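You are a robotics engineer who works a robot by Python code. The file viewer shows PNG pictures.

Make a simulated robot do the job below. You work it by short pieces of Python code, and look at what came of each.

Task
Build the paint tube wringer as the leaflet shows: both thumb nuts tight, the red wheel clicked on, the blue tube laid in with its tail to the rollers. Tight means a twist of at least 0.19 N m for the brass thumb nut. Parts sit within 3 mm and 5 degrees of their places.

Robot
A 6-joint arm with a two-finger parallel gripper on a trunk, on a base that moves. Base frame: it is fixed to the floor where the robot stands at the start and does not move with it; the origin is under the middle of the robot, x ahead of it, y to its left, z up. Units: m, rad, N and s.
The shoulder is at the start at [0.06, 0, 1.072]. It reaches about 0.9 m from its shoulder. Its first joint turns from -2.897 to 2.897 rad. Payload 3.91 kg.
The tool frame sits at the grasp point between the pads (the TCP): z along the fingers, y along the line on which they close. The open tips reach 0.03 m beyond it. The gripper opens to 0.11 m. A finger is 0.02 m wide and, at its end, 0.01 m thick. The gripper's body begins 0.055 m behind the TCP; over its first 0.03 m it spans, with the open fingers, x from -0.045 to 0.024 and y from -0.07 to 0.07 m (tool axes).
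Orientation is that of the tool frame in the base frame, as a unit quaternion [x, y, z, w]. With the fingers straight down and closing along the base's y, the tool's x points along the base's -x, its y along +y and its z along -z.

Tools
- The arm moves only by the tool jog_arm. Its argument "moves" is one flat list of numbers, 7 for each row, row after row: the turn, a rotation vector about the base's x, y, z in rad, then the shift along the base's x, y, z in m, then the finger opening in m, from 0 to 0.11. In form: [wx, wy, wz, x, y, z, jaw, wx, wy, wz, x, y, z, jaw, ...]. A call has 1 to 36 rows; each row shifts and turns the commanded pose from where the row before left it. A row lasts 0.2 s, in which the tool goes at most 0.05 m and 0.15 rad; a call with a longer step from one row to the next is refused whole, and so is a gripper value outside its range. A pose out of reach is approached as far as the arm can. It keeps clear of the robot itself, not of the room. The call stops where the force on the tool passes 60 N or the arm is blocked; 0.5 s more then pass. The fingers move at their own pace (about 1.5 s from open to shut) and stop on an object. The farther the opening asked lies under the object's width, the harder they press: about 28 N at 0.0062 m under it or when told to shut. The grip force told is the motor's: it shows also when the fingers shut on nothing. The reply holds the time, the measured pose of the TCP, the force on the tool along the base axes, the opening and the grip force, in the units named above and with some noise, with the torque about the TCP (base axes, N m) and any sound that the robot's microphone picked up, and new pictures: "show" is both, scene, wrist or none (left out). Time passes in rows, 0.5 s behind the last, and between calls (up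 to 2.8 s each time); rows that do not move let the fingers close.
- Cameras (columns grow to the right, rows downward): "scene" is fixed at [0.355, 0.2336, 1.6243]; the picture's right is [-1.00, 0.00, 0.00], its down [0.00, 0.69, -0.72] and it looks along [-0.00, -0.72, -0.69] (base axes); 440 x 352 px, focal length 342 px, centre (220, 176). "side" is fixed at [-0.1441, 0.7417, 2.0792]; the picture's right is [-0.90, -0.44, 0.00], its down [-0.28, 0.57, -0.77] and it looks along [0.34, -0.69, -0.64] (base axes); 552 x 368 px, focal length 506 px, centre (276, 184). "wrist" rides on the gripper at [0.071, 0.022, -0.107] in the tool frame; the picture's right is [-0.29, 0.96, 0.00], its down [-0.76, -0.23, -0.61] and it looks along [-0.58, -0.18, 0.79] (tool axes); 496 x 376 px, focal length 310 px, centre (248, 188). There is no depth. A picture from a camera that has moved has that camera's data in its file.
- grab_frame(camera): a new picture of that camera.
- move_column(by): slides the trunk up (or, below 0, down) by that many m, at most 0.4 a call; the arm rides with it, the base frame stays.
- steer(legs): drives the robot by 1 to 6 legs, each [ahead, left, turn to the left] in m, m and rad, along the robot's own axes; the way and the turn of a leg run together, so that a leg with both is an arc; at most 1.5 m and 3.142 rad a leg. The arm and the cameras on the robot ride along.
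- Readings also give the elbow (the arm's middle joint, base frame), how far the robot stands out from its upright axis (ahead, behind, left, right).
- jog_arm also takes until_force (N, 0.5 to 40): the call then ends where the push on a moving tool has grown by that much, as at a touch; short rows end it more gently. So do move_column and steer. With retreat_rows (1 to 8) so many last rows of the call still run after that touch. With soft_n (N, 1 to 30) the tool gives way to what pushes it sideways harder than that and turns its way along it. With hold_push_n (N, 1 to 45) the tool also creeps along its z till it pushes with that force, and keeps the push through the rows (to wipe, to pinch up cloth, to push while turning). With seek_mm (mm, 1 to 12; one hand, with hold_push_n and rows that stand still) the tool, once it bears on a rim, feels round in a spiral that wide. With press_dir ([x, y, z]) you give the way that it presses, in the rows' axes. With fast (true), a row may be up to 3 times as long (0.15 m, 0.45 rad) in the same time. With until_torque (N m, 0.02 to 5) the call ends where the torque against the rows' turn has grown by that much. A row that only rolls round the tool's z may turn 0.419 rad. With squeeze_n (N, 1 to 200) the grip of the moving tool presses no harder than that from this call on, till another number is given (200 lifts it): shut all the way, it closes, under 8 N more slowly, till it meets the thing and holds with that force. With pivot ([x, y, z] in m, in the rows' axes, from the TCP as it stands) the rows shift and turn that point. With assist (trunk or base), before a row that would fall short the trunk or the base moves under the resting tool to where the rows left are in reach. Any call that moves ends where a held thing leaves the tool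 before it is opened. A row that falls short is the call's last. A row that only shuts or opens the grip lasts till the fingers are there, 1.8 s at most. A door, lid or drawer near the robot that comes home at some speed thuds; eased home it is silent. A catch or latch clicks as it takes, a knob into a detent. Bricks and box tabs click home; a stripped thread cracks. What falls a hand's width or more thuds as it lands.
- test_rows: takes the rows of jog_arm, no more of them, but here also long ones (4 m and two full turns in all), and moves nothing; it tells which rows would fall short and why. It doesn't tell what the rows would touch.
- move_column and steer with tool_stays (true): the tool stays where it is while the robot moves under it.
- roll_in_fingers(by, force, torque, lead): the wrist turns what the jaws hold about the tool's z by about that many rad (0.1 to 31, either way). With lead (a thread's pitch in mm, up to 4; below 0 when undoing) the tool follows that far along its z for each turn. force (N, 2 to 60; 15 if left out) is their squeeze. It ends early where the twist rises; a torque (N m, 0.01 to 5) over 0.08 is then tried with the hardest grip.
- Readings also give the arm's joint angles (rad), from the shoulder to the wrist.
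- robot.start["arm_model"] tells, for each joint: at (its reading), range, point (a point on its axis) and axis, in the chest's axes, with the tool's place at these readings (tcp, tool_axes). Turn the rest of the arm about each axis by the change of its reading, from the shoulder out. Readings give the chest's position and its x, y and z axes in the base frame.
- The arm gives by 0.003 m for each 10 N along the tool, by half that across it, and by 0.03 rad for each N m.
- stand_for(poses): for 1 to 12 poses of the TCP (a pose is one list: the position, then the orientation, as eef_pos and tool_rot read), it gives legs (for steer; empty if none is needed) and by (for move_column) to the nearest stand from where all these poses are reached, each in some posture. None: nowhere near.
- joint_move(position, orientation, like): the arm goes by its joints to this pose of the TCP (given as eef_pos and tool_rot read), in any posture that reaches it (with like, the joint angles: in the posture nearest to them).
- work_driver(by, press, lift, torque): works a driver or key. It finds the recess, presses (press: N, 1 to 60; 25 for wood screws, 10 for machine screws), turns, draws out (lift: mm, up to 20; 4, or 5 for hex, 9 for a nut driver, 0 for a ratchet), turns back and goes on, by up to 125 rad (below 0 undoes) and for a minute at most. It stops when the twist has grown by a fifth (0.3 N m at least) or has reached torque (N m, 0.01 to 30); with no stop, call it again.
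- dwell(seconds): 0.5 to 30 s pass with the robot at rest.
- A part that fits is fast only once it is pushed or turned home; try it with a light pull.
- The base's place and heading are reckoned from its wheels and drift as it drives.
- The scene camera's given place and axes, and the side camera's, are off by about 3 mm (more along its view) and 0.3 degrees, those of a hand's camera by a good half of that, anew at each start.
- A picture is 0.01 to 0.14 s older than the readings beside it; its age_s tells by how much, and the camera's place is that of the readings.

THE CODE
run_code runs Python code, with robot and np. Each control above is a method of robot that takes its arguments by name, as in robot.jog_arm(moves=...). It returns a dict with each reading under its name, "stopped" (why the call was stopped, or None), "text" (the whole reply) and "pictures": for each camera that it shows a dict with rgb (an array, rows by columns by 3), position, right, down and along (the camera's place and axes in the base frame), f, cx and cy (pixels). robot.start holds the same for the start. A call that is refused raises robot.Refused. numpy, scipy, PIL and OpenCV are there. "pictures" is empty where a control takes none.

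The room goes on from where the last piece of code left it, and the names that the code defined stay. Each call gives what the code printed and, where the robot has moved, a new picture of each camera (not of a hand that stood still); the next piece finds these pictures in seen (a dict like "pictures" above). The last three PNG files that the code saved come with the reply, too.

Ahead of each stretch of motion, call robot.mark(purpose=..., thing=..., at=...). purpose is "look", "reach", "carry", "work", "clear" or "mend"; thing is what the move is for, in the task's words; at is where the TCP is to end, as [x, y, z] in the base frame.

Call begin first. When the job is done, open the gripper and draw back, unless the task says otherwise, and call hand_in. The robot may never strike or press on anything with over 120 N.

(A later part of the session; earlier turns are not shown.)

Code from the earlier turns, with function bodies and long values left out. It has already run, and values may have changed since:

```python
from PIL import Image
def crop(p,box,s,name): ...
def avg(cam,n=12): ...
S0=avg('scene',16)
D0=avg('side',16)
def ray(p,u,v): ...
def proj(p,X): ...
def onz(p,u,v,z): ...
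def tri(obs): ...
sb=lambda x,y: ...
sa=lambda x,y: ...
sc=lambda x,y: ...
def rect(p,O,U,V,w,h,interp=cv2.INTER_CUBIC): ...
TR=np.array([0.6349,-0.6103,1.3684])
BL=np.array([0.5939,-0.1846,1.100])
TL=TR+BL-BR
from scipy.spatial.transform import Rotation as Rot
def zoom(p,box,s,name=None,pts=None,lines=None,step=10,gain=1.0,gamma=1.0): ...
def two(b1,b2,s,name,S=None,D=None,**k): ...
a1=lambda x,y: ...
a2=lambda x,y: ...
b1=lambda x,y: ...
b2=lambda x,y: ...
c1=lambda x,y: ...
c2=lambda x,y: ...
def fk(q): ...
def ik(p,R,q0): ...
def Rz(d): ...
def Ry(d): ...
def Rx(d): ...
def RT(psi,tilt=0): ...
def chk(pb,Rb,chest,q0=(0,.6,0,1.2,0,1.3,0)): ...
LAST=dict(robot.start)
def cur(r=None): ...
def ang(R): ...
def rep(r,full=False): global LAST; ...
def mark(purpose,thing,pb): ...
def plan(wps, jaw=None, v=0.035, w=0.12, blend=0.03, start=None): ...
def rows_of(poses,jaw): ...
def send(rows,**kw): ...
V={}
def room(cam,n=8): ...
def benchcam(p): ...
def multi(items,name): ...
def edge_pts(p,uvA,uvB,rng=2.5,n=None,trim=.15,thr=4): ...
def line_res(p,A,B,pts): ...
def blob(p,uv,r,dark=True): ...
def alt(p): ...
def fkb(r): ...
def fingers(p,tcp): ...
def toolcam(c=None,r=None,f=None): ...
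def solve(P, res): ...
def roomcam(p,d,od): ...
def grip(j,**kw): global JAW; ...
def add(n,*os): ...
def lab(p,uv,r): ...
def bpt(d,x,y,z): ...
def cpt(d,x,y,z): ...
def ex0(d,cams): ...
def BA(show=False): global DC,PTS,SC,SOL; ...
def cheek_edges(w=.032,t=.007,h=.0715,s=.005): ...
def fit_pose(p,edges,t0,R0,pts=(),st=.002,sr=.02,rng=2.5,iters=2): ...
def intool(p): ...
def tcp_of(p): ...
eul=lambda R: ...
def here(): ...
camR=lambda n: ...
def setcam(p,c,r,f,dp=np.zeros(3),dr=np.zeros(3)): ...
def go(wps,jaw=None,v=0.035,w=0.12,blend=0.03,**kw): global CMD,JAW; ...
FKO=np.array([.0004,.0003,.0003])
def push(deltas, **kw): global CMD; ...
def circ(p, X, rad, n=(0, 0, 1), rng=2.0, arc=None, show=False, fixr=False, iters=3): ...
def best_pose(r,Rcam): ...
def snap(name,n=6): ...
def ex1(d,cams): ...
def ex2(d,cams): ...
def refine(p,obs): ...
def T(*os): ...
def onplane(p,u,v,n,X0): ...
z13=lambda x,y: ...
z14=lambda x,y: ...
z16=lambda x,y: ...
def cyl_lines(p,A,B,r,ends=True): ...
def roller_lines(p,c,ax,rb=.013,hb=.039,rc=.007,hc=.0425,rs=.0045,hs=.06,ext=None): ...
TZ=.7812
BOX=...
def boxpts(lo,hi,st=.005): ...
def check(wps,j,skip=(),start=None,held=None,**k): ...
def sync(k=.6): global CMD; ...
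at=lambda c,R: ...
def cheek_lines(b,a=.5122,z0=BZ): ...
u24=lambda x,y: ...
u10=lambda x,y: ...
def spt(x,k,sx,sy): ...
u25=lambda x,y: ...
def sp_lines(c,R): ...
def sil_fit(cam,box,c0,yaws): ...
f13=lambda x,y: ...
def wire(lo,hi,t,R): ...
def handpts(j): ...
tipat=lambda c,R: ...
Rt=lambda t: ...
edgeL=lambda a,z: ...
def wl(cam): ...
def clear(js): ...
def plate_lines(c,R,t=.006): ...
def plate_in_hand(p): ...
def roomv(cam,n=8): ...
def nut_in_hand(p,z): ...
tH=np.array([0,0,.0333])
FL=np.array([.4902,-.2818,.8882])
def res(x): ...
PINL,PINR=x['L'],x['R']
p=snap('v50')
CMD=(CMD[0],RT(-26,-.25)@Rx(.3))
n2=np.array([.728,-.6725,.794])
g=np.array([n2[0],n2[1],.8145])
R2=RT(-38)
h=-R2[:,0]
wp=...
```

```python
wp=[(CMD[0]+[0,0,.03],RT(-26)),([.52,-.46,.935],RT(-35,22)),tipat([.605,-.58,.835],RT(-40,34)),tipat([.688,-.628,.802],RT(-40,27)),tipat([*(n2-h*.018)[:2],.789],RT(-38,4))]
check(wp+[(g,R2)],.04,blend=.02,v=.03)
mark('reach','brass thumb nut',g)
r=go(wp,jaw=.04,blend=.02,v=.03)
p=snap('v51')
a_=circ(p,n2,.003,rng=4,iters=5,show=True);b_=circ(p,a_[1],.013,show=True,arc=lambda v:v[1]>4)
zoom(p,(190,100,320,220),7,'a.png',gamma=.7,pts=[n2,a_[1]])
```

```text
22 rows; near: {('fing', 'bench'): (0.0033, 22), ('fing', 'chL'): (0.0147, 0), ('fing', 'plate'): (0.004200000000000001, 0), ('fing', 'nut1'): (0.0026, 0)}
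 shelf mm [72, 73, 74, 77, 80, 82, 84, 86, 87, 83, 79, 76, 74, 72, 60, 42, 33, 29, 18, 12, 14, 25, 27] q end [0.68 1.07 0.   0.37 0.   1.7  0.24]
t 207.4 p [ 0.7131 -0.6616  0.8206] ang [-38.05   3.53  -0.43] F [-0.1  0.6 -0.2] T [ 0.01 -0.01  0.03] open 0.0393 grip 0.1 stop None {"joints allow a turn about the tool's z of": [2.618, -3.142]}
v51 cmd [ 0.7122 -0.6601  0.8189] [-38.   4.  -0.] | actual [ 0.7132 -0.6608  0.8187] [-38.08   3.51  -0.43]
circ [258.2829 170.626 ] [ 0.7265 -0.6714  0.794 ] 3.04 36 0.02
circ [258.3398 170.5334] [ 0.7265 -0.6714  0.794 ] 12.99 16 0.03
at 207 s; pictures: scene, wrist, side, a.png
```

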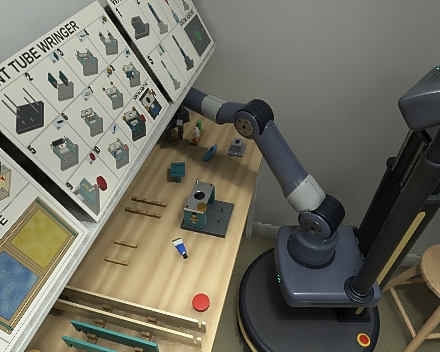

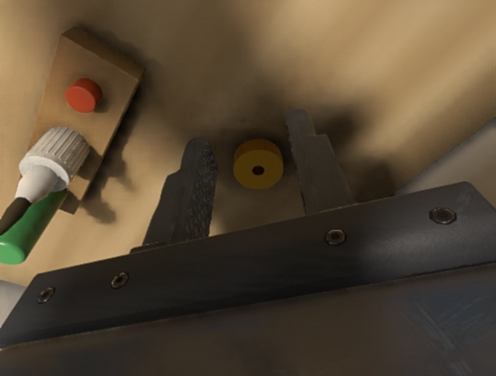

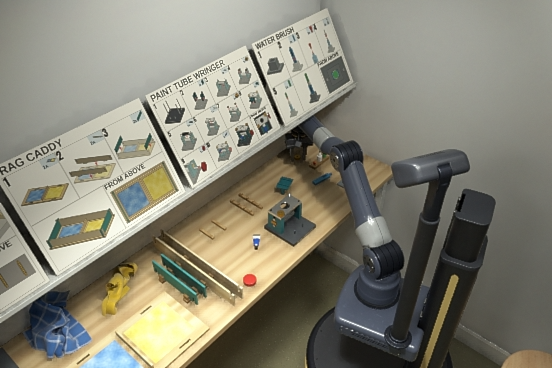

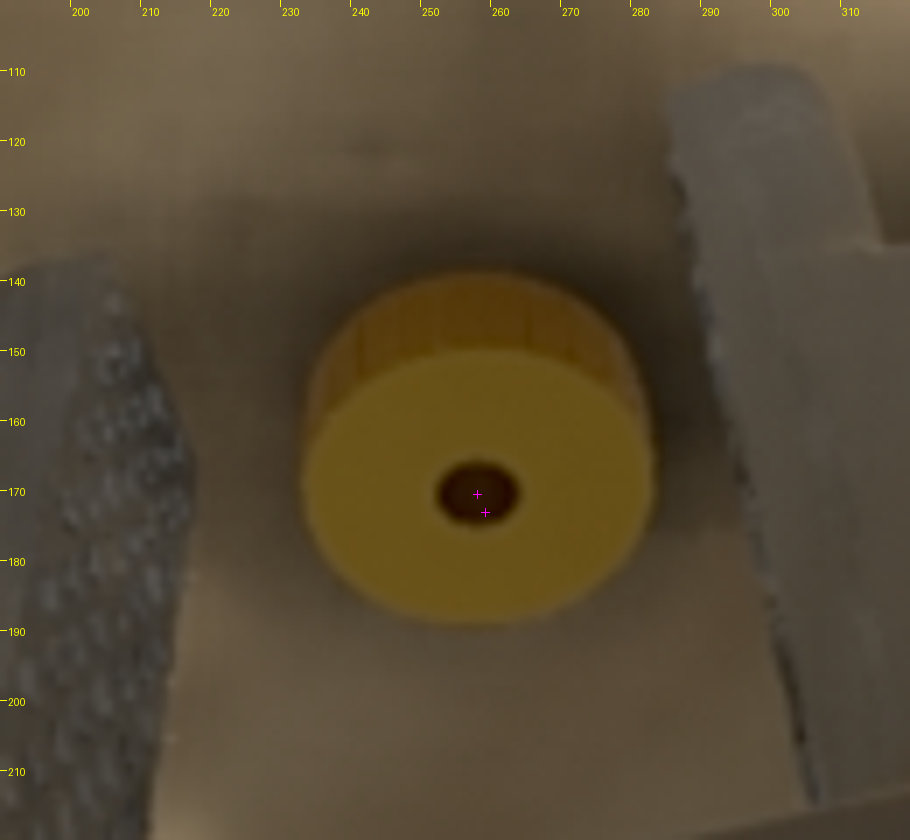

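```python
def sync(k=.6,kr=.3):
    global CMD
    p=V[list(V)[-1]]
    CMD=(CMD[0]+k*(tcp_of(p)-CMD[0]),Rot.from_rotvec(kr*Rot.from_matrix(p['R']@CMD[1].T).as_rotvec()).as_matrix()@CMD[1])
sync(.7,.9)
n2=a_[1];g=np.array([n2[0],n2[1],.8145])
r=go([(g,R2)],v=.012,w=.05)
p=snap('v52');x=nut_in_hand(p,p['tcp'][2]-.794)
if abs(x[0])<.001:
    r=grip(0.0)
    p=snap('v53');x=nut_in_hand(p,p['tcp'][2]-.794)
zoom(intool(p),(200,95,310,195),8,'a.png',gamma=.7,pts=[x])
```

```text
t 208.9 p [ 0.7267 -0.6719  0.8144] ang [-38.01   0.05   0.15] F [-0.  -0.6  0.5] T [-0.02  0.05 -0.04] open 0.0393 grip 0.0 stop None {"joints allow a turn about the tool's z of": [2.618, -3.142]}
v52 cmd [ 0.7265 -0.6714  0.8145] [-38.  -0.   0.] | actual [ 0.7263 -0.6711  0.8134] [-38.03   0.05   0.14]
nut in hand [-0.0006  0.      0.0194] 0.00315 [-0.0006 -0.      0.0194] 0.01304
t 209.7 p [ 0.7263 -0.6719  0.8144] ang [-38.01  -0.05   0.1 ] F [-0.5  0.5  0.1] T [ 0.   -0.01  0.01] open 0.0245 grip 28.7 stop None {'mean force': [0.05, 0.16, 0.0], "joints allow a turn about the tool's z of": [2.618, -3.142]}
v53 cmd [ 0.7265 -0.6714  0.8145] [-38.  -0.   0.] | actual [ 0.7256 -0.6708  0.8127] [-38.03  -0.09   0.1 ]
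nut in hand [-0.0007  0.0002  0.0187] 0.00312 [-0.0008  0.0001  0.0187] 0.0129
at 210 s; pictures: scene, wrist, side, a.png
```

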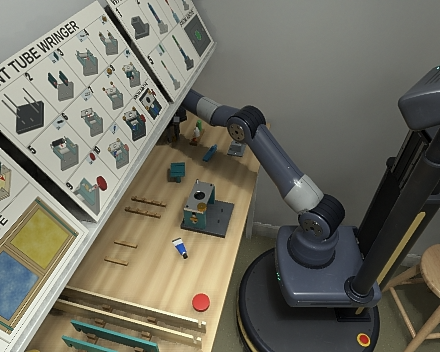

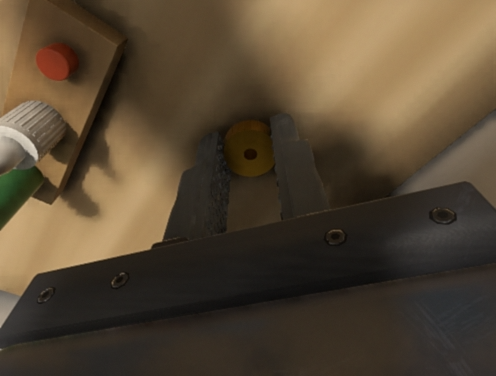

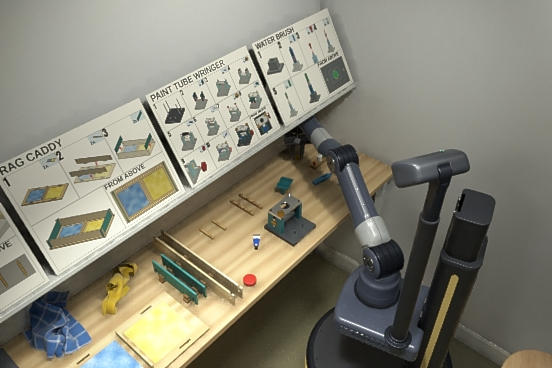

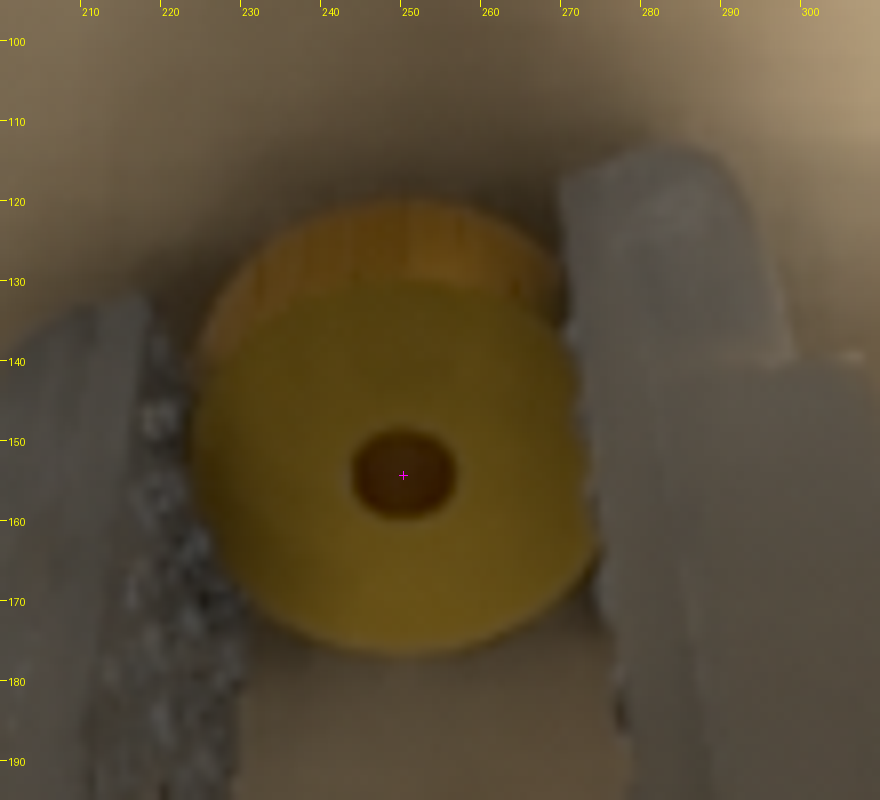

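```python
tH=np.array([-.001,.0001,.0322]);BRs=np.array([.5342,-.3818,.8882]);R=RT(90)
mark('carry','brass thumb nut',at(BRs-[0,0,.0065],R)[0])
wp=[at([*(n2-h*.018)[:2],.788],RT(-38,5)),at([.688,-.628,.80],RT(-40,27)),at([.605,-.58,.835],RT(-40,34)),at([.53,-.50,.895],Ry(-15)@RT(15)),at([.534,-.41,.902],RT(85)),at(BRs+[0,0,.012],R),at(BRs+[0,0,.004],R)]
check(wp,.025,blend=.015,w=.14,v=.03,held=boxpts([-.012,-.012,-.012],[.012,.012,0])+tH)
```

```text
26 rows; near: {('fing', 'bench'): (0.0033, 0), ('fing', 'stBR'): (0.0107, 26), ('held', 'bench'): (0.0011, 0), ('held', 'stBR'): (0.003, 26)}
 shelf mm [27, 23, 12, 14, 24, 32, 40, 56, 74, 77, 79, 80, 81, 81, 81, 81, 77, 71, 65, 59, 53, 47, 41, 36, 30, 30, 29] q end [ 0.19  0.23  0.    1.35  0.    1.56 -1.51]
at 210 s; pictures: none, as the robot has not moved
```

```python
r=go(wp,blend=.015,w=.14,v=.03)
p=snap('v54');print(tcp_of(p)+p['R']@tH);nut_in_hand(p,.0193)
zoom(p,(160,0,460,220),5,'a.png',lines=plate_lines(np.array([.5121,-.3312,.8748]),np.eye(3),.008),pts=[PTS[k+'top'] for k in('FL','BL','FR')]+[PINL,PINR],step=20,gamma=.7)
```

```text
t 215.9 p [ 0.5329 -0.3829  0.9252] ang [90.33 -0.11  0.23] F [-0.1  0.1 -0.5] T [ 0.02 -0.   -0.01] open 0.0245 grip 28.2 stop None {"joints allow a turn about the tool's z of": [4.363, -1.396]}
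v54 cmd [ 0.5343 -0.3828  0.9244] [90. -0.  0.] | actual [ 0.534  -0.3819  0.9235] [90.22 -0.08  0.29]
[ 0.5338 -0.381   0.8913]
nut in hand [-0.001   0.0001  0.0193] 0.00308 [-0.0009  0.      0.0193] 0.01284
at 216 s; pictures: scene, wrist, side, a.png
```

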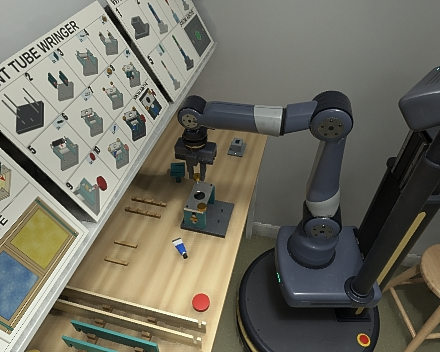

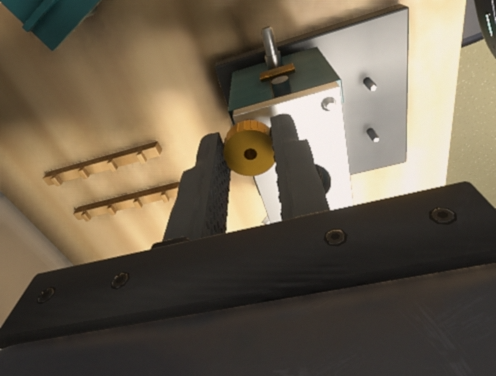

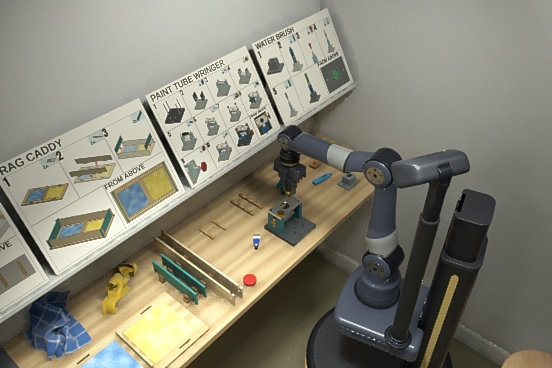

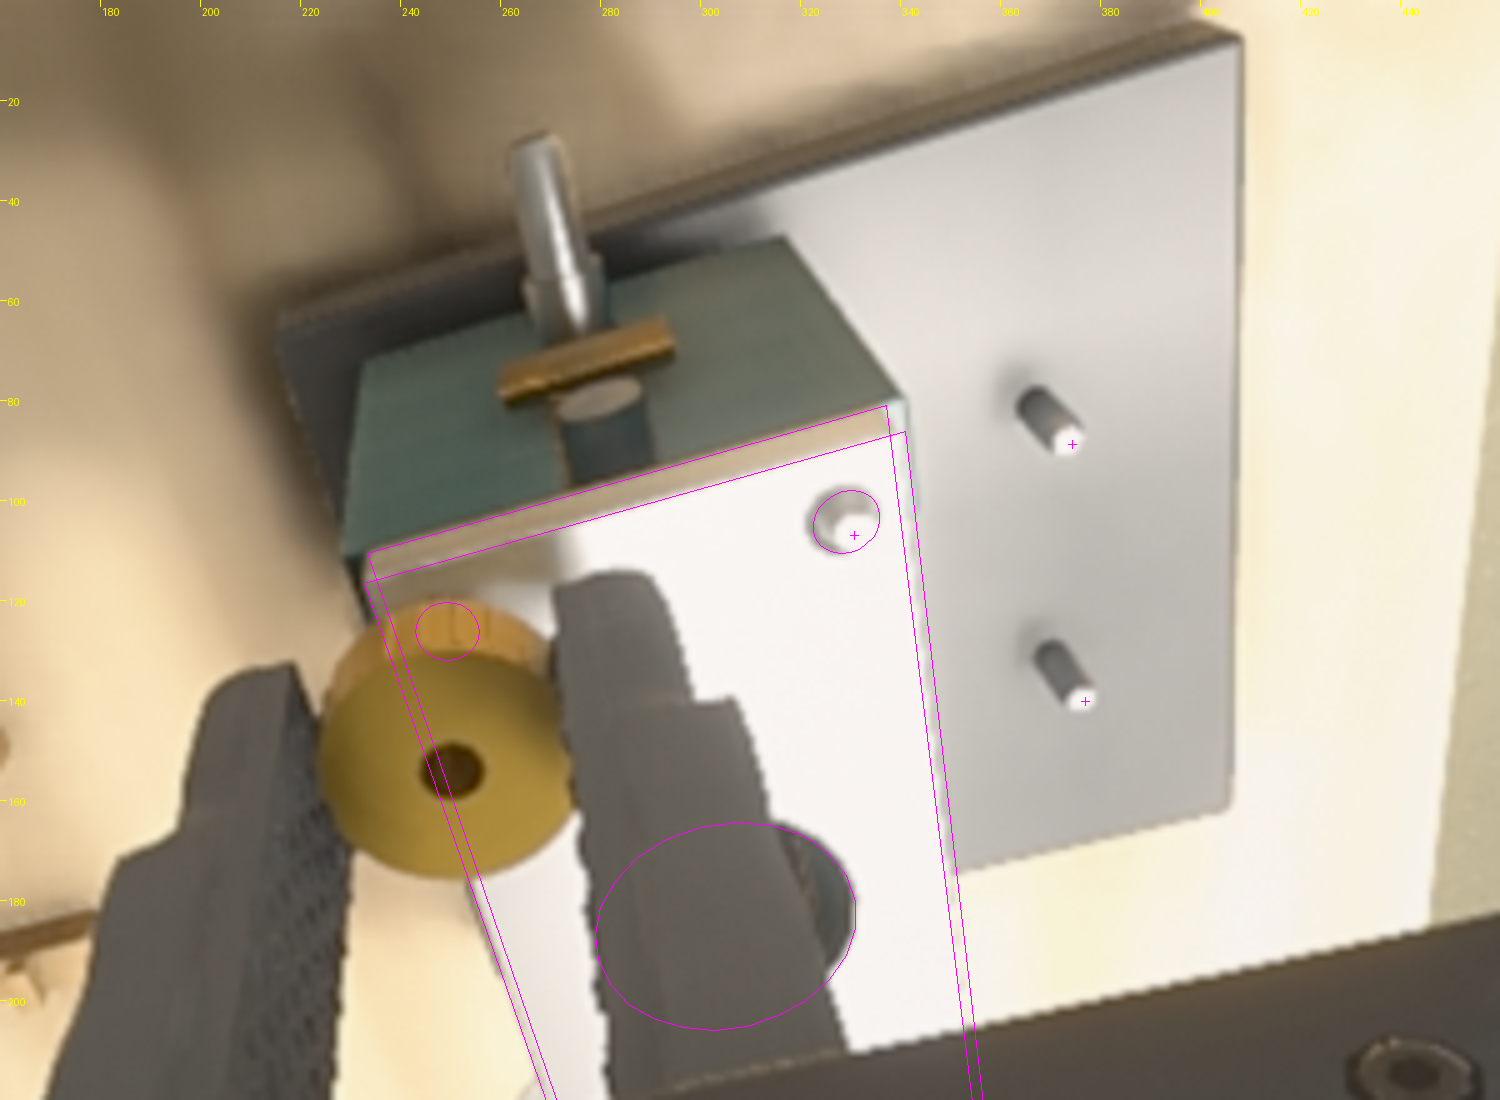

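```python
r=push([[.0005,-.0009,-.0003]]+[[0,0,-.001]]*6+[[0,.0003,-.001]]*2+[[0,0,-.001]]*5,until_force=5)
p=snap('v55');print(tcp_of(p)+p['R']@tH);nut_in_hand(p,.0193)
for X in(PINL,PINR):print(circ(p,X,.002)[0]-proj(p,X))
zoom(p,(200,85,310,185),8,'a.png',gamma=.6)
```

```text
t 219.1 p [ 0.533  -0.3831  0.9132] ang [90.24 -0.13  0.39] F [-2.1 -1.7  0.9] T [ 0.02 -0.01  0.  ] open 0.024 grip 27.8 stop stopped in row 13: the force on the tool changed by as much as was asked; the commanded pose now lies on the row's line, as far along as the tool got {"joints allow a turn about the tool's z of": [4.363, -1.396], 'stopped in row 13': "the force on the tool changed by as much as was asked; the commanded pose now lies on the row's line, as far along as the tool got"}
wanted [ 0.5348 -0.3831  0.9111] fk [ 0.5341 -0.3828  0.9133]
v55 cmd [ 0.5348 -0.3831  0.9133] [90. -0.  0.] | actual [ 0.5341 -0.3828  0.9133] [90.21 -0.14  0.43]
[ 0.5338 -0.3819  0.8811]
nut in hand [-0.0009  0.0001  0.0193] 0.00305 [-0.0009  0.      0.0193] 0.01285
[-0.7566  0.3127]
[-0.8632  0.1734]
at 219 s; pictures: scene, wrist, side, a.png
```

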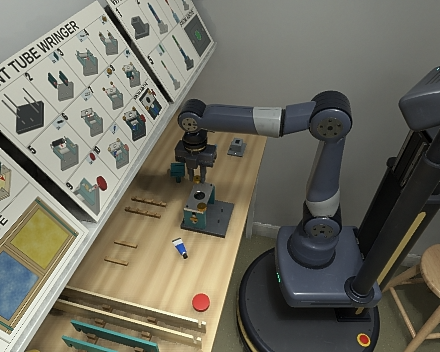

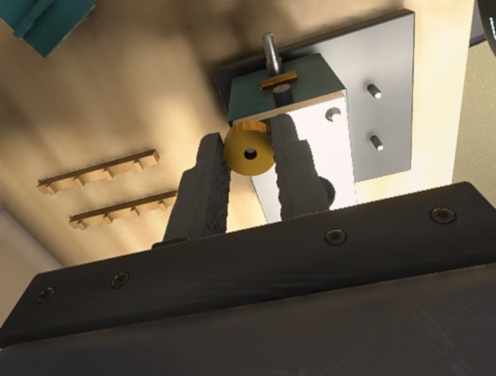

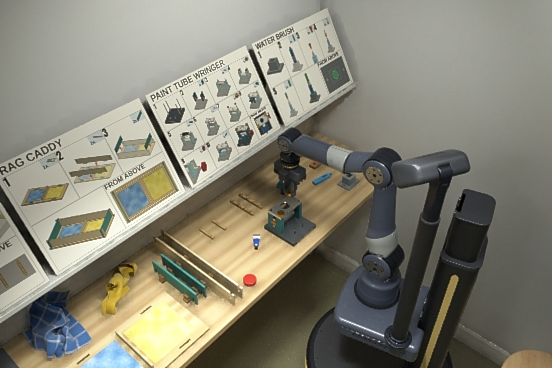

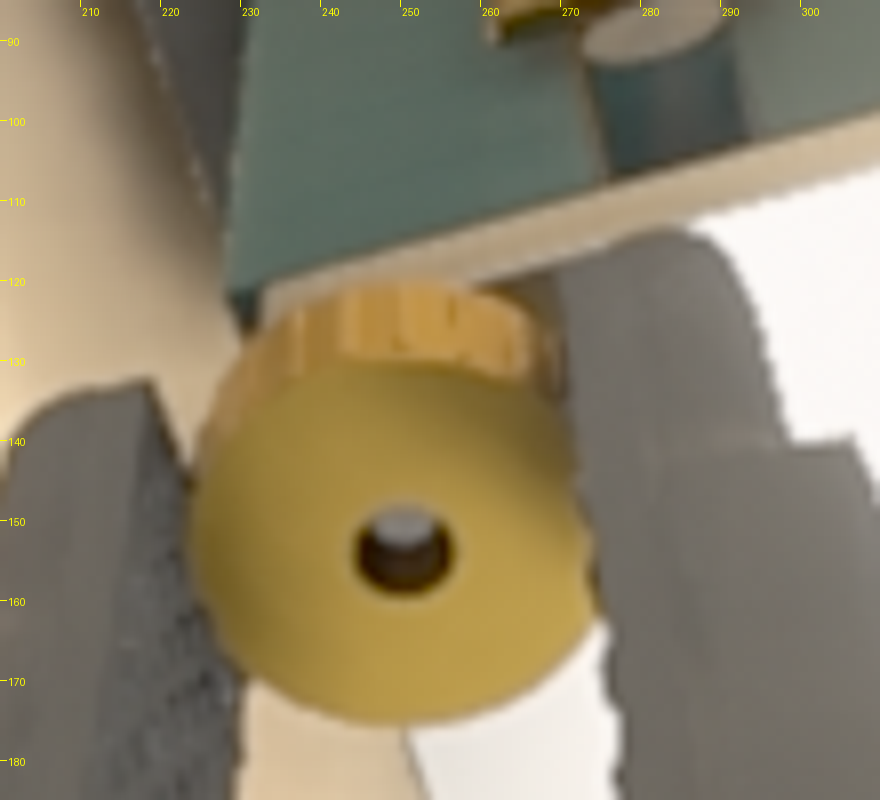

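```python
mark('work','brass thumb nut',[.5342,-.3818,.908])
r=rep(robot.roll_in_fingers(by=31,force=15,torque=0.27,lead=1.0),True)
CMD=(fkb(LAST)[0]-FKO,fkb(LAST)[1])
p=snap('v56')
zoom(p,(180,70,330,200),7,'a.png',gamma=.7,pts=[BRs])
```

```text
t 287.1 p [ 0.5344 -0.3818  0.908 ] ang [52.37 -1.09  0.01] F [ 0.8 -0.9  0. ] T [ 0.   -0.01 -0.03] open 0.0383 grip 0.0 stop the twist at the wrist rose to the torque asked for {'mean force': [-0.19, 0.04, 0.3], 'fingers rolled': 26.808, 'strokes': 12}
clock: 287.1
eef_pos: [0.4235, -0.502, 0.908]
tool_rot: [-0.326, 0.945, -0.003, -0.009]
force: [0.5, -1.1, 0.0]
mean force: [-0.19, 0.04, 0.3]
torque: [0.0, -0.01, -0.03]
opening: 0.0383
grip_force: 0.0
joint angles: [0.182, 0.244, 0.0, 1.384, -0.014, 1.525, -0.843]
elbow: [0.096, -0.4388, 1.1628]
trunk travel left (down, up): [-0.242, 0.348]
robot x, y, heading: [-0.0178, -0.4315, 0.002]
stands out: [0.499, 0.296, 0.296, 0.296]
chest position: [-0.0199, -0.4304, 0.8014]
chest axes: [[1.0, 0.0016, -0.0004], [-0.0016, 1.0, -0.0003], [0.0004, 0.0003, 1.0]]
fingers rolled: 26.808
strokes: 12
stopped: the twist at the wrist rose to the torque asked for
v56 cmd [ 0.5345 -0.3827  0.9073] [52.31 -1.09 -0.04] | actual [ 0.5345 -0.3827  0.9073] [52.31 -1.07 -0.  ]
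at 287 s; pictures: scene, wrist, side, a.png
```

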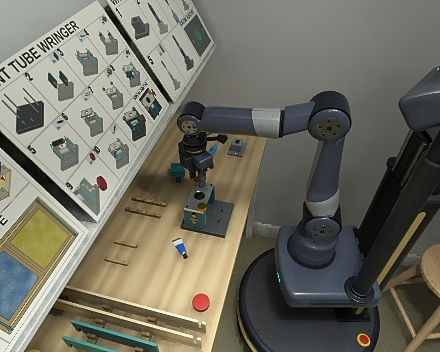

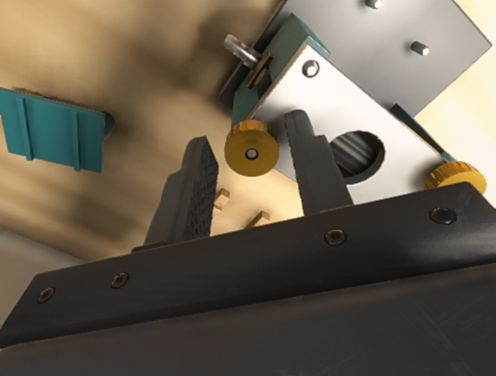

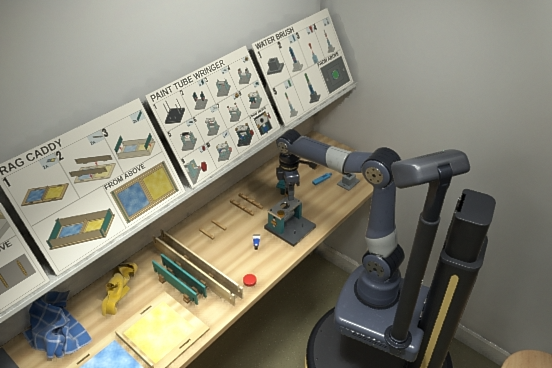

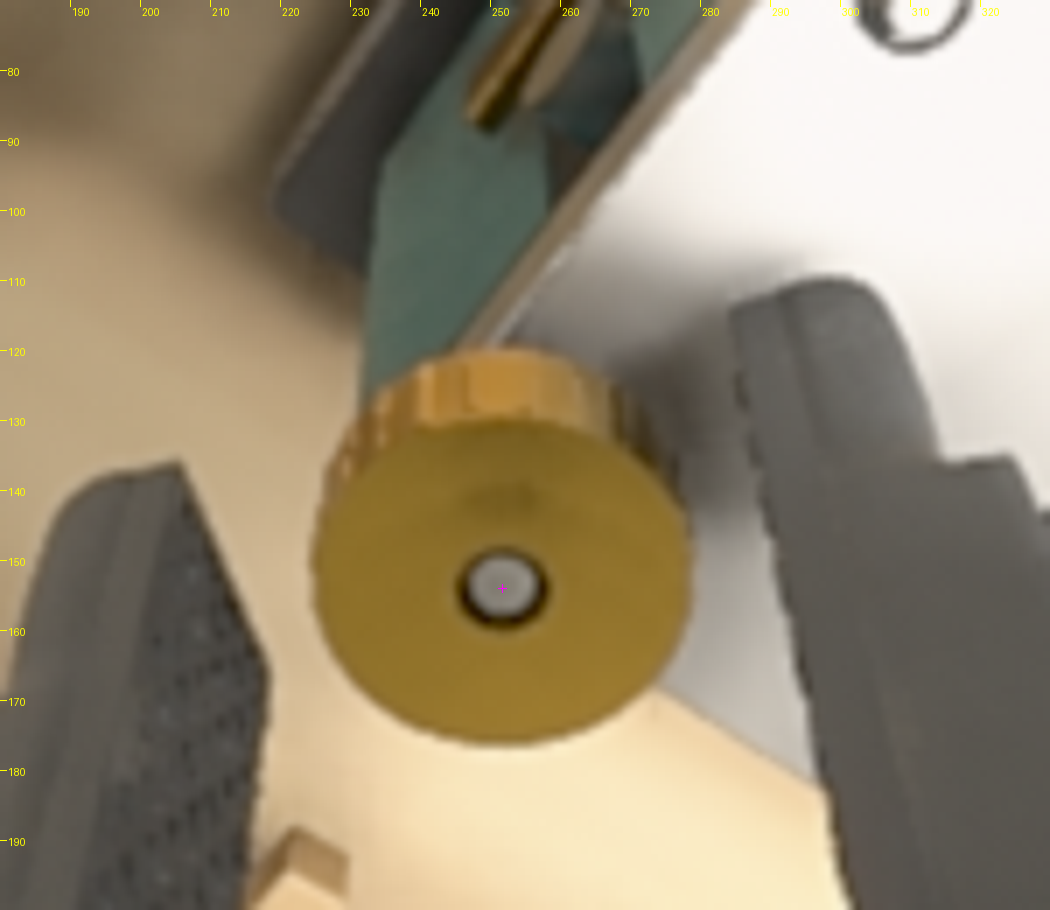

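```python
multi([(V['v56'],(0,75,130,185),6,dict(gamma=.7)),(V['v14'],(65,150,150,225),8,dict(gamma=.7))],'a.png')
multi([(V['v21'],(325,130,415,215),8,dict(gamma=.7)),(V['v13'],(38,155,125,228),8,dict(gamma=.7))],'b.png')
U=(TR-TL);W_=(BL-TL)
pan=lambda cam,x0,y0,w,h,s:rect(cam,TL+U*x0/1500+W_*y0/1080,U*w/1500,W_*h/1080,int(w*s),int(h*s))
Image.fromarray(np.vstack([np.hstack([pan(c,1120,420,360,320,1.1),pan(c,400,740,1080,320,1.1)]) for c in(S0,D0)])).save('c.png')
print([PTS['tray%d'%i] for i in(1,2,3,4)])
```

```text
[array([ 0.6723, -0.5056,  0.8173]), array([ 0.6275, -0.5223,  0.816 ]), array([ 0.651 , -0.4428,  0.8162]), array([ 0.6056, -0.4592,  0.815 ])]
at 287 s; pictures: a.png, b.png, c.png
```

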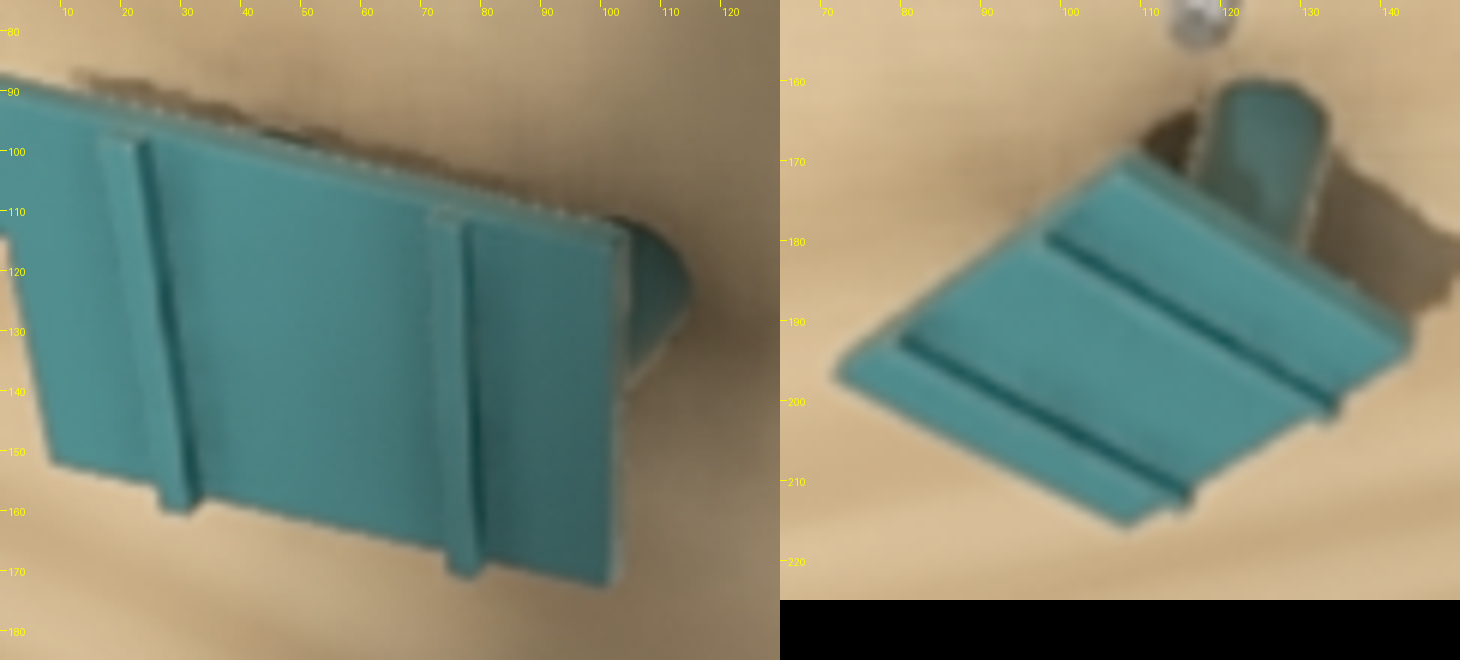

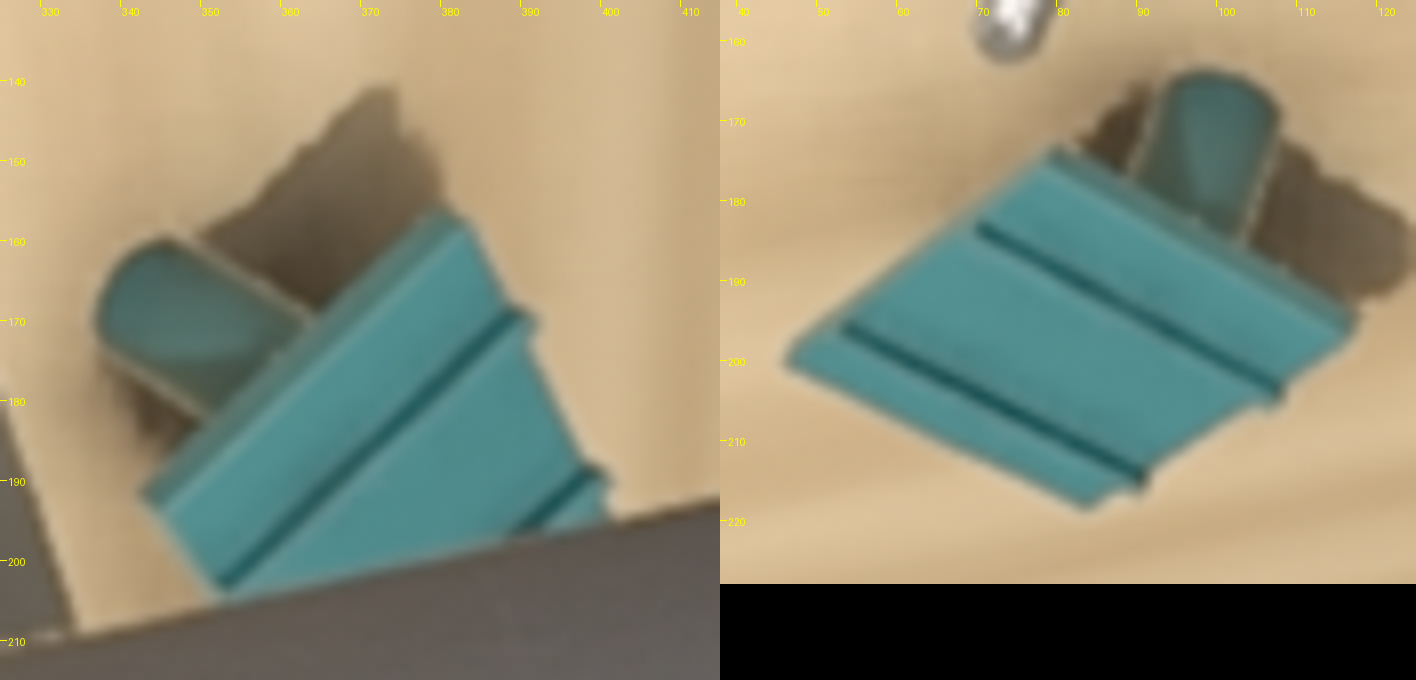

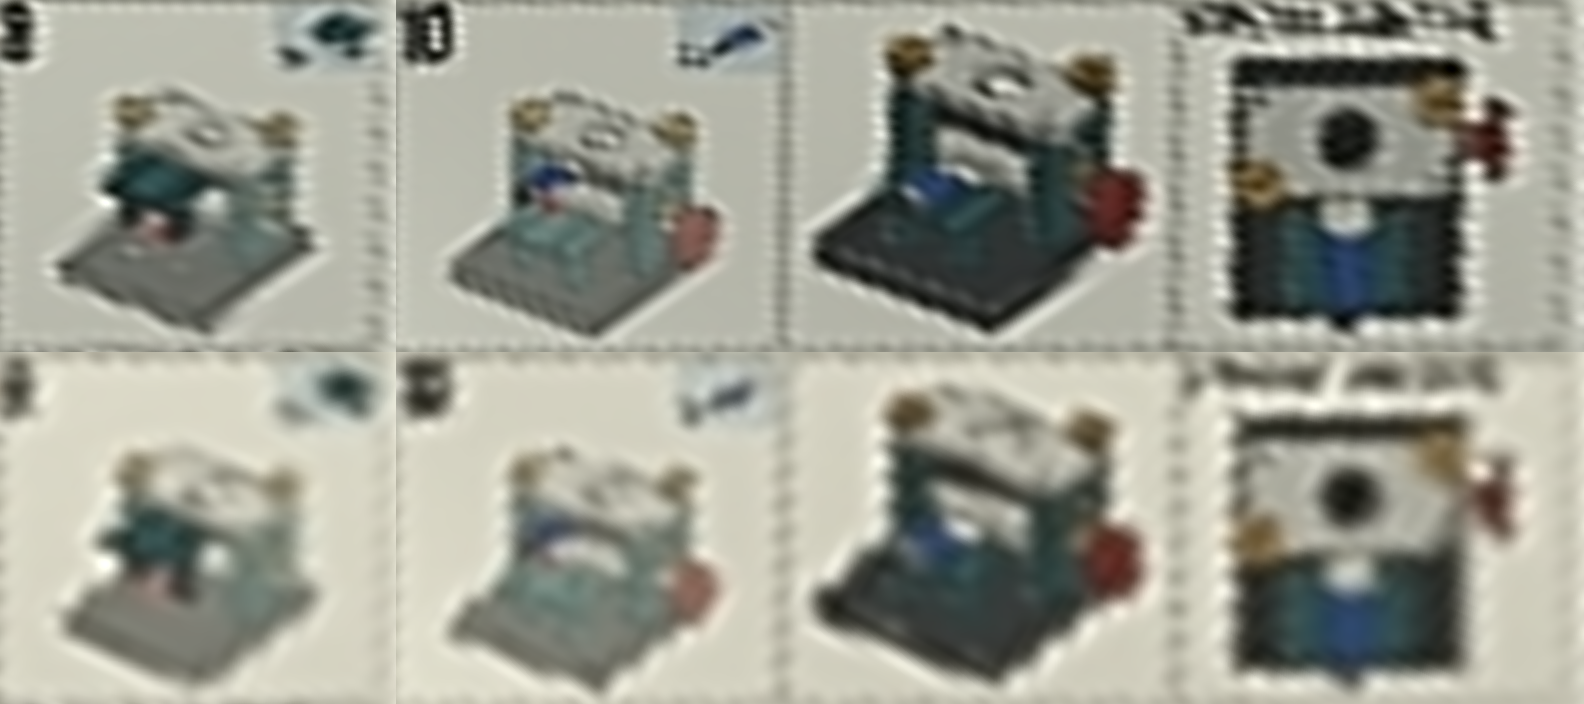

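```python
t56=lambda x,y:('v56',x/6,75+y/6);t14=lambda x,y:('v14',65+(x-780)/8,150+y/8);t21=lambda x,y:('v21',325+x/8,130+y/8);t13=lambda x,y:('v13',38+(x-720)/8,155+y/8)
# corners: (sx,sy) x along ribs (+ away from robot), y along legs
TO=[(t56(50,465),1,-1),(t56(608,590),1,1),(t56(612,240),-1,1),(t14(831,376),-1,-1),(t14(1128,531),1,-1),(t14(1413,351),1,1),(t14(1120,168),-1,1),(t21(466,217),1,1),(t21(158,512),-1,1),(t13(782,362),-1,-1),(t13(1086,512),1,-1),(t13(1352,336),1,1),
(('v2',452,182.7),1,-1),(('v2',404,177),-1,-1),(('v2',458,112.7),-1,1),(('v1',309,204.2),1,-1),(('v1',285,190.5),-1,-1),(('v1',345.8,178),1,1)]
LO=[(t14(1200,150),1),(t14(1316,200),1),(t21(240,272),1),(t21(150,387),1),(t13(1140,140),1),(t13(1262,190),1),(('v2',443.5,112),1),(('v2',468,101),1),(('v2',412,151),-1),(t56(660,350),1)]
def legres(p,A,r,uv):
    dd=ray(p,*uv)[:2];dd/=np.linalg.norm(dd);w=A[:2]-p['position'][:2];return (abs(w[0]*dd[1]-w[1]*dd[0])-r)/.0004
vs=['v56','v14','v21','v13','v2','v1']
def res(x):
    f=lambda *a:x['c']+Rz(x['yaw'])@a
    return [(proj(V[o[0]],f(sx*x['hx'],sy*x['hy'],0)+x[o[0]])-o[1:])/.5 for o,sx,sy in TO]+[legres(V[o[0]],f(x['lx'],s*x['ly'],0)+x[o[0]],x['lr'],o[1:]) for o,s in LO]
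TY,sd=solve(dict(c=([.639,-.4825,.816],.01),yaw=(19.,5),hx=(.024,.01),hy=(.033,.01),lx=(0.,.01),ly=(.022,.002),lr=(.007,.01),**{v:(np.zeros(3),.0005) for v in vs}),res)
for k in TY:print(k,np.round(TY[k],4),np.round(sd[k],4))
def tray_lines(p,c,R):
    L=[[c+R@[x*TY['hx'],y*TY['hy'],z] for x,y in[(-1,-1),(-1,1),(1,1),(1,-1),(-1,-1)]] for z in(0,-.004)]
    for s in(-1,1):
        L+=cyl_lines(p,c+R@[TY['lx'],s*.022,-.004],c+R@[TY['lx'],s*.022,.7808-TY['c'][2]],TY['lr'])
        L.append([c+R@[x*TY['hx'],s*y,.004] for x,y in[(-1,.0145),(-1,.0175),(1,.0175),(1,.0145),(-1,.0145)]])
    return L
multi([(V[n],b,s,dict(gamma=.7,lines=tray_lines(V[n],TY['c']+TY[n],Rz(TY['yaw'])))) for n,b,s in[('v56',(0,75,130,185),6),('v2',(390,80,496,200),6)]],'a.png')
```

```text
rms 0.47 n 73
c [ 0.6391 -0.4823  0.8159] [0.0006 0.0004 0.0006]
yaw 19.7276 0.2194
hx 0.0248 0.0002
hy 0.0338 0.0002
lx 0.0001 0.0003
ly 0.0221 0.0003
lr 0.0089 0.0001
v56 [-0.0002 -0.     -0.    ] [0.0004 0.0003 0.0004]
v14 [-0.      0.0004 -0.0005] [0.0004 0.0004 0.0004]
v21 [-0.  0. -0.] [0.0004 0.0004 0.0004]
v13 [-0.     -0.0002  0.0001] [0.0004 0.0004 0.0004]
v2 [ 0.0002 -0.      0.0002] [0.0004 0.0003 0.0004]
v1 [ 0.0001 -0.0002  0.0001] [0.0004 0.0004 0.0004]
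at 287 s; pictures: a.png
```

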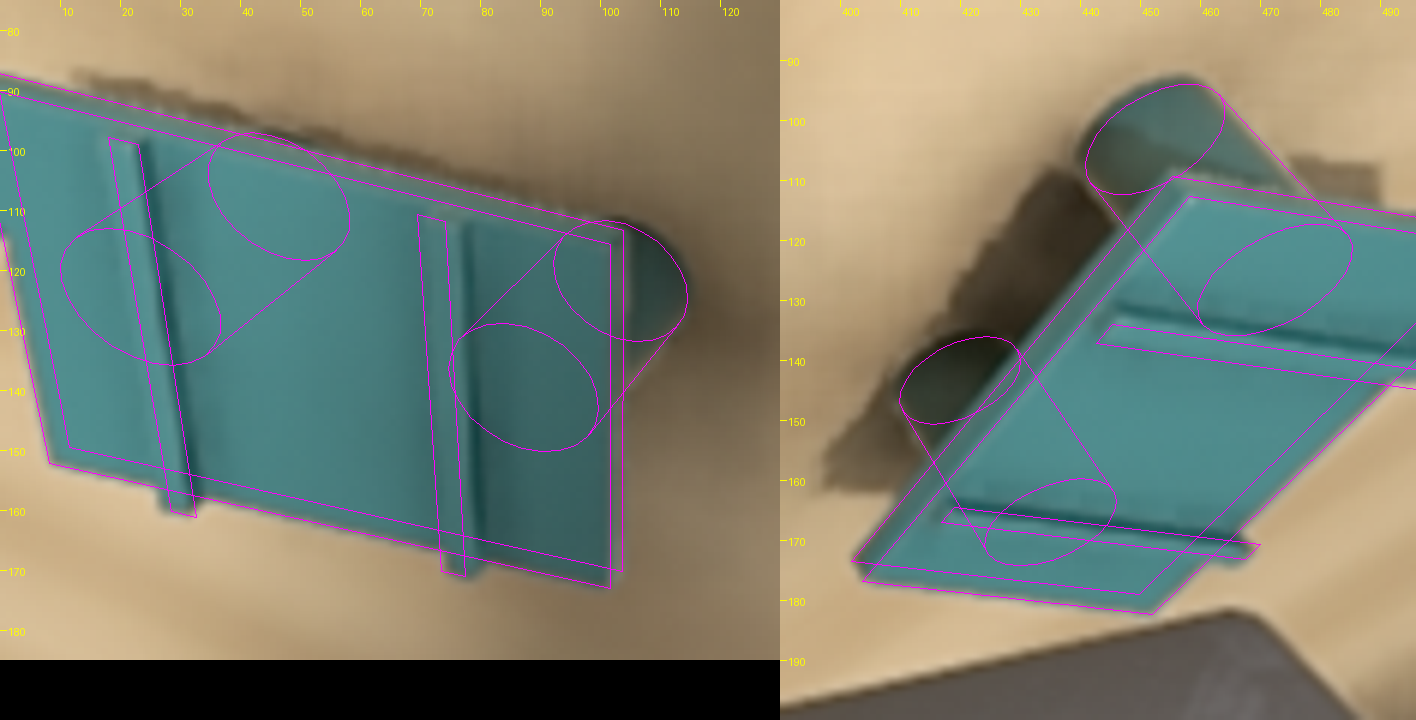

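```python
BOX['nut2']=([.521,-.395,.875],[.547,-.369,.889]);del BOX['tray']
CMD=(CMD[0],RT(52.3,-.9))
Rg=RT(TY['yaw'],24);ct=TY['c'];g=ct-[0,0,.002]-Rg[:,2]*.019
Rpre=RT(TY['yaw'],28)
wp=[(CMD[0]+[-.002,0,.028],RT(50)),([.55,-.47,.925],RT(25,26)),(ct-Rpre[:,2]*.045,Rpre)]
check(wp+[(g,Rg)],.084,blend=.02,v=.03)
mark('reach','teal tray',g)
poses=plan(wp,blend=.02,v=.03,start=CMD);rows=rows_of(poses,.0385)
for x in rows[2:]:x[6]=.084
r=send(rows);CMD=poses[-1];JAW=.084
p=snap('v57')
zoom(p,(150,30,360,210),6,'a.png',gamma=.7,lines=tray_lines(p,ct,Rz(TY['yaw'])))
```

```text
13 rows; near: {('fing', 'chR'): (0.0148, 0), ('fing', 'stFR'): (0.0135, 0), ('fing', 'stBR'): (0.0127, 5), ('fing', 'black'): (0.0136, 0), ('fing', 'plate'): (0.0019, 0), ('fing', 'nut2'): (0.009300000000000001, 6)}
 shelf mm [27, 29, 33, 40, 47, 54, 62, 70, 70, 63, 56, 50, 44, 43] q end [ 0.51  0.39  0.    1.49  0.29  0.93 -0.74]
t 290.1 p [ 0.6189 -0.4893  0.8567] ang [19.88 27.93 -0.09] F [-0.6 -0.4  0.1] T [-0.03  0.02 -0.01] open 0.084 grip 0.1 stop None {"joints allow a turn about the tool's z of": [3.665, -2.094]}
v57 cmd [ 0.6192 -0.4895  0.8557] [19.73 28.    0.  ] | actual [ 0.6185 -0.4885  0.8547] [19.79 27.99 -0.04]
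at 290 s; pictures: scene, wrist, side, a.png
```

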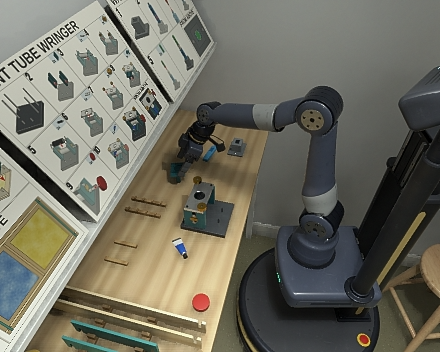

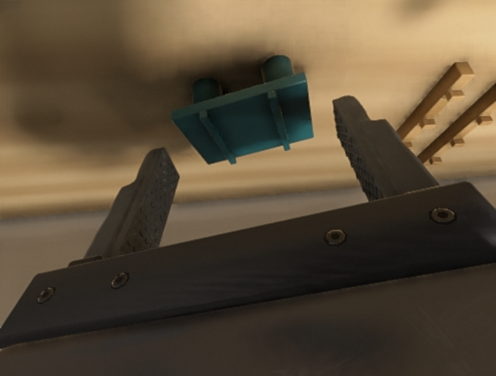

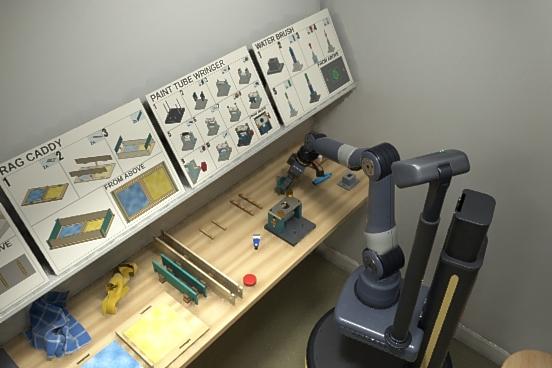

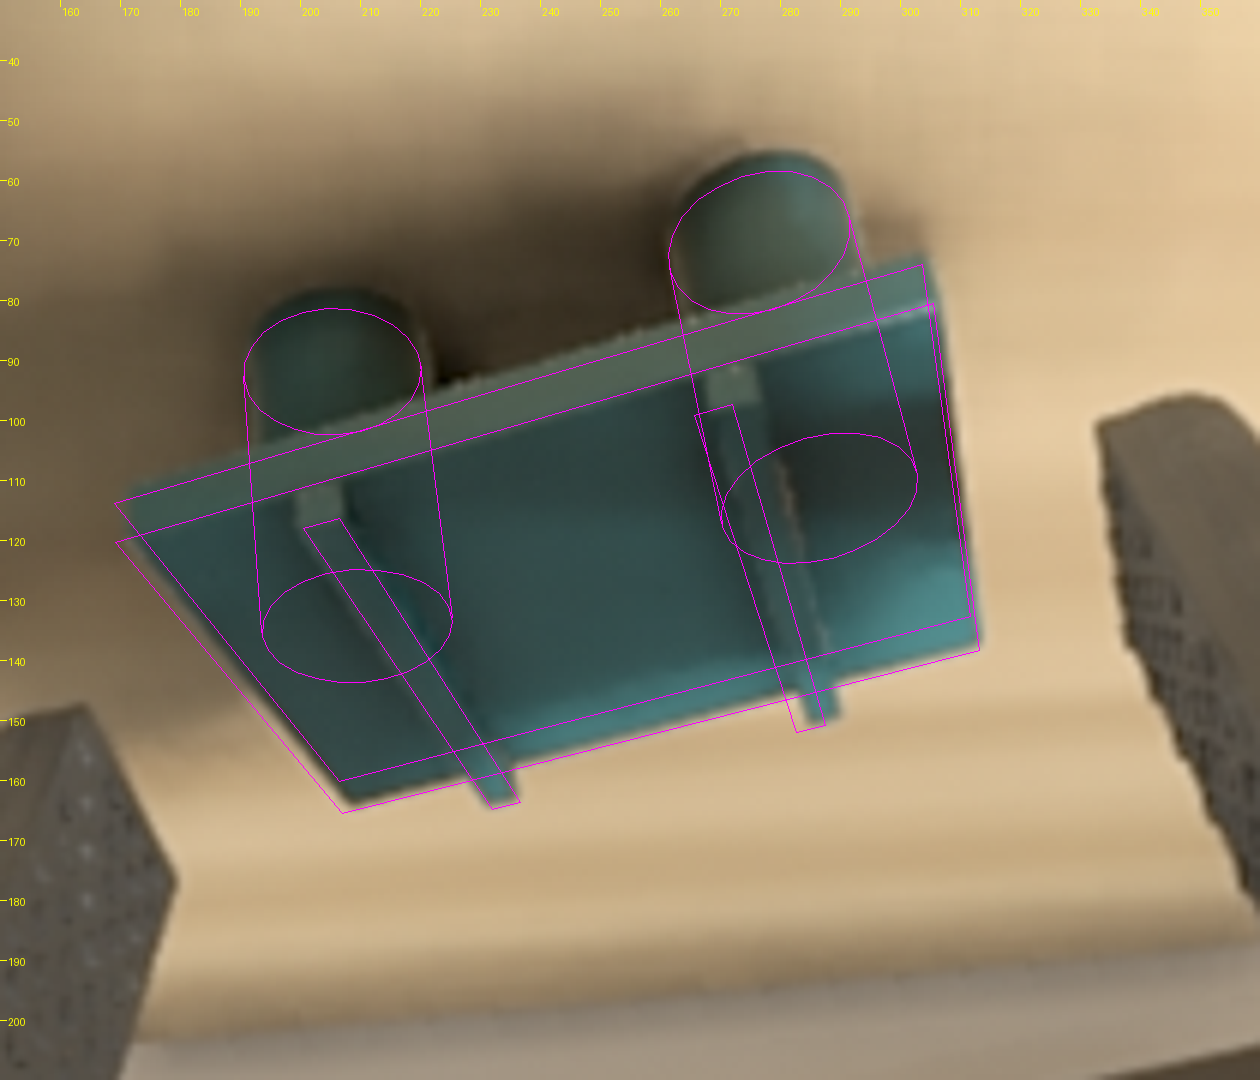

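```python
sync(.5)
ct=ct+[-.0004,.0005,-.0005];g=ct-[0,0,.002]-Rg[:,2]*.019
r=go([(g,Rg)],v=.012)
snap('v58')
r=grip(0.0)
p=snap('v59')
multi([(V[n],(150,60,335,190),4,dict(gamma=.6,lines=tray_lines(V[n],ct,Rz(TY['yaw']))[:2])) for n in('v58','v59')],'a.png')
```

```text
t 291.3 p [ 0.6313 -0.4847  0.8322] ang [19.83 23.81 -0.11] F [-0.1  0.1  0.1] T [ 0.04 -0.03 -0.01] open 0.084 grip 0.0 stop None {"joints allow a turn about the tool's z of": [3.665, -2.269]}
v58 cmd [ 0.6314 -0.4844  0.8308] [19.73 24.    0.  ] | actual [ 0.6311 -0.4836  0.8316] [19.77 23.82 -0.15]
t 292.3 p [ 0.6316 -0.4847  0.8318] ang [19.83 23.81 -0.11] F [ 0.9 -0.1  0.6] T [ 0.02  0.   -0.04] open 0.0672 grip 27.6 stop None {'mean force': [0.19, -0.22, 0.2], "joints allow a turn about the tool's z of": [3.665, -2.269]}
v59 cmd [ 0.6314 -0.4844  0.8308] [19.73 24.    0.  ] | actual [ 0.6319 -0.483   0.8314] [19.83 23.78 -0.18]
at 292 s; pictures: scene, wrist, side, a.png
```

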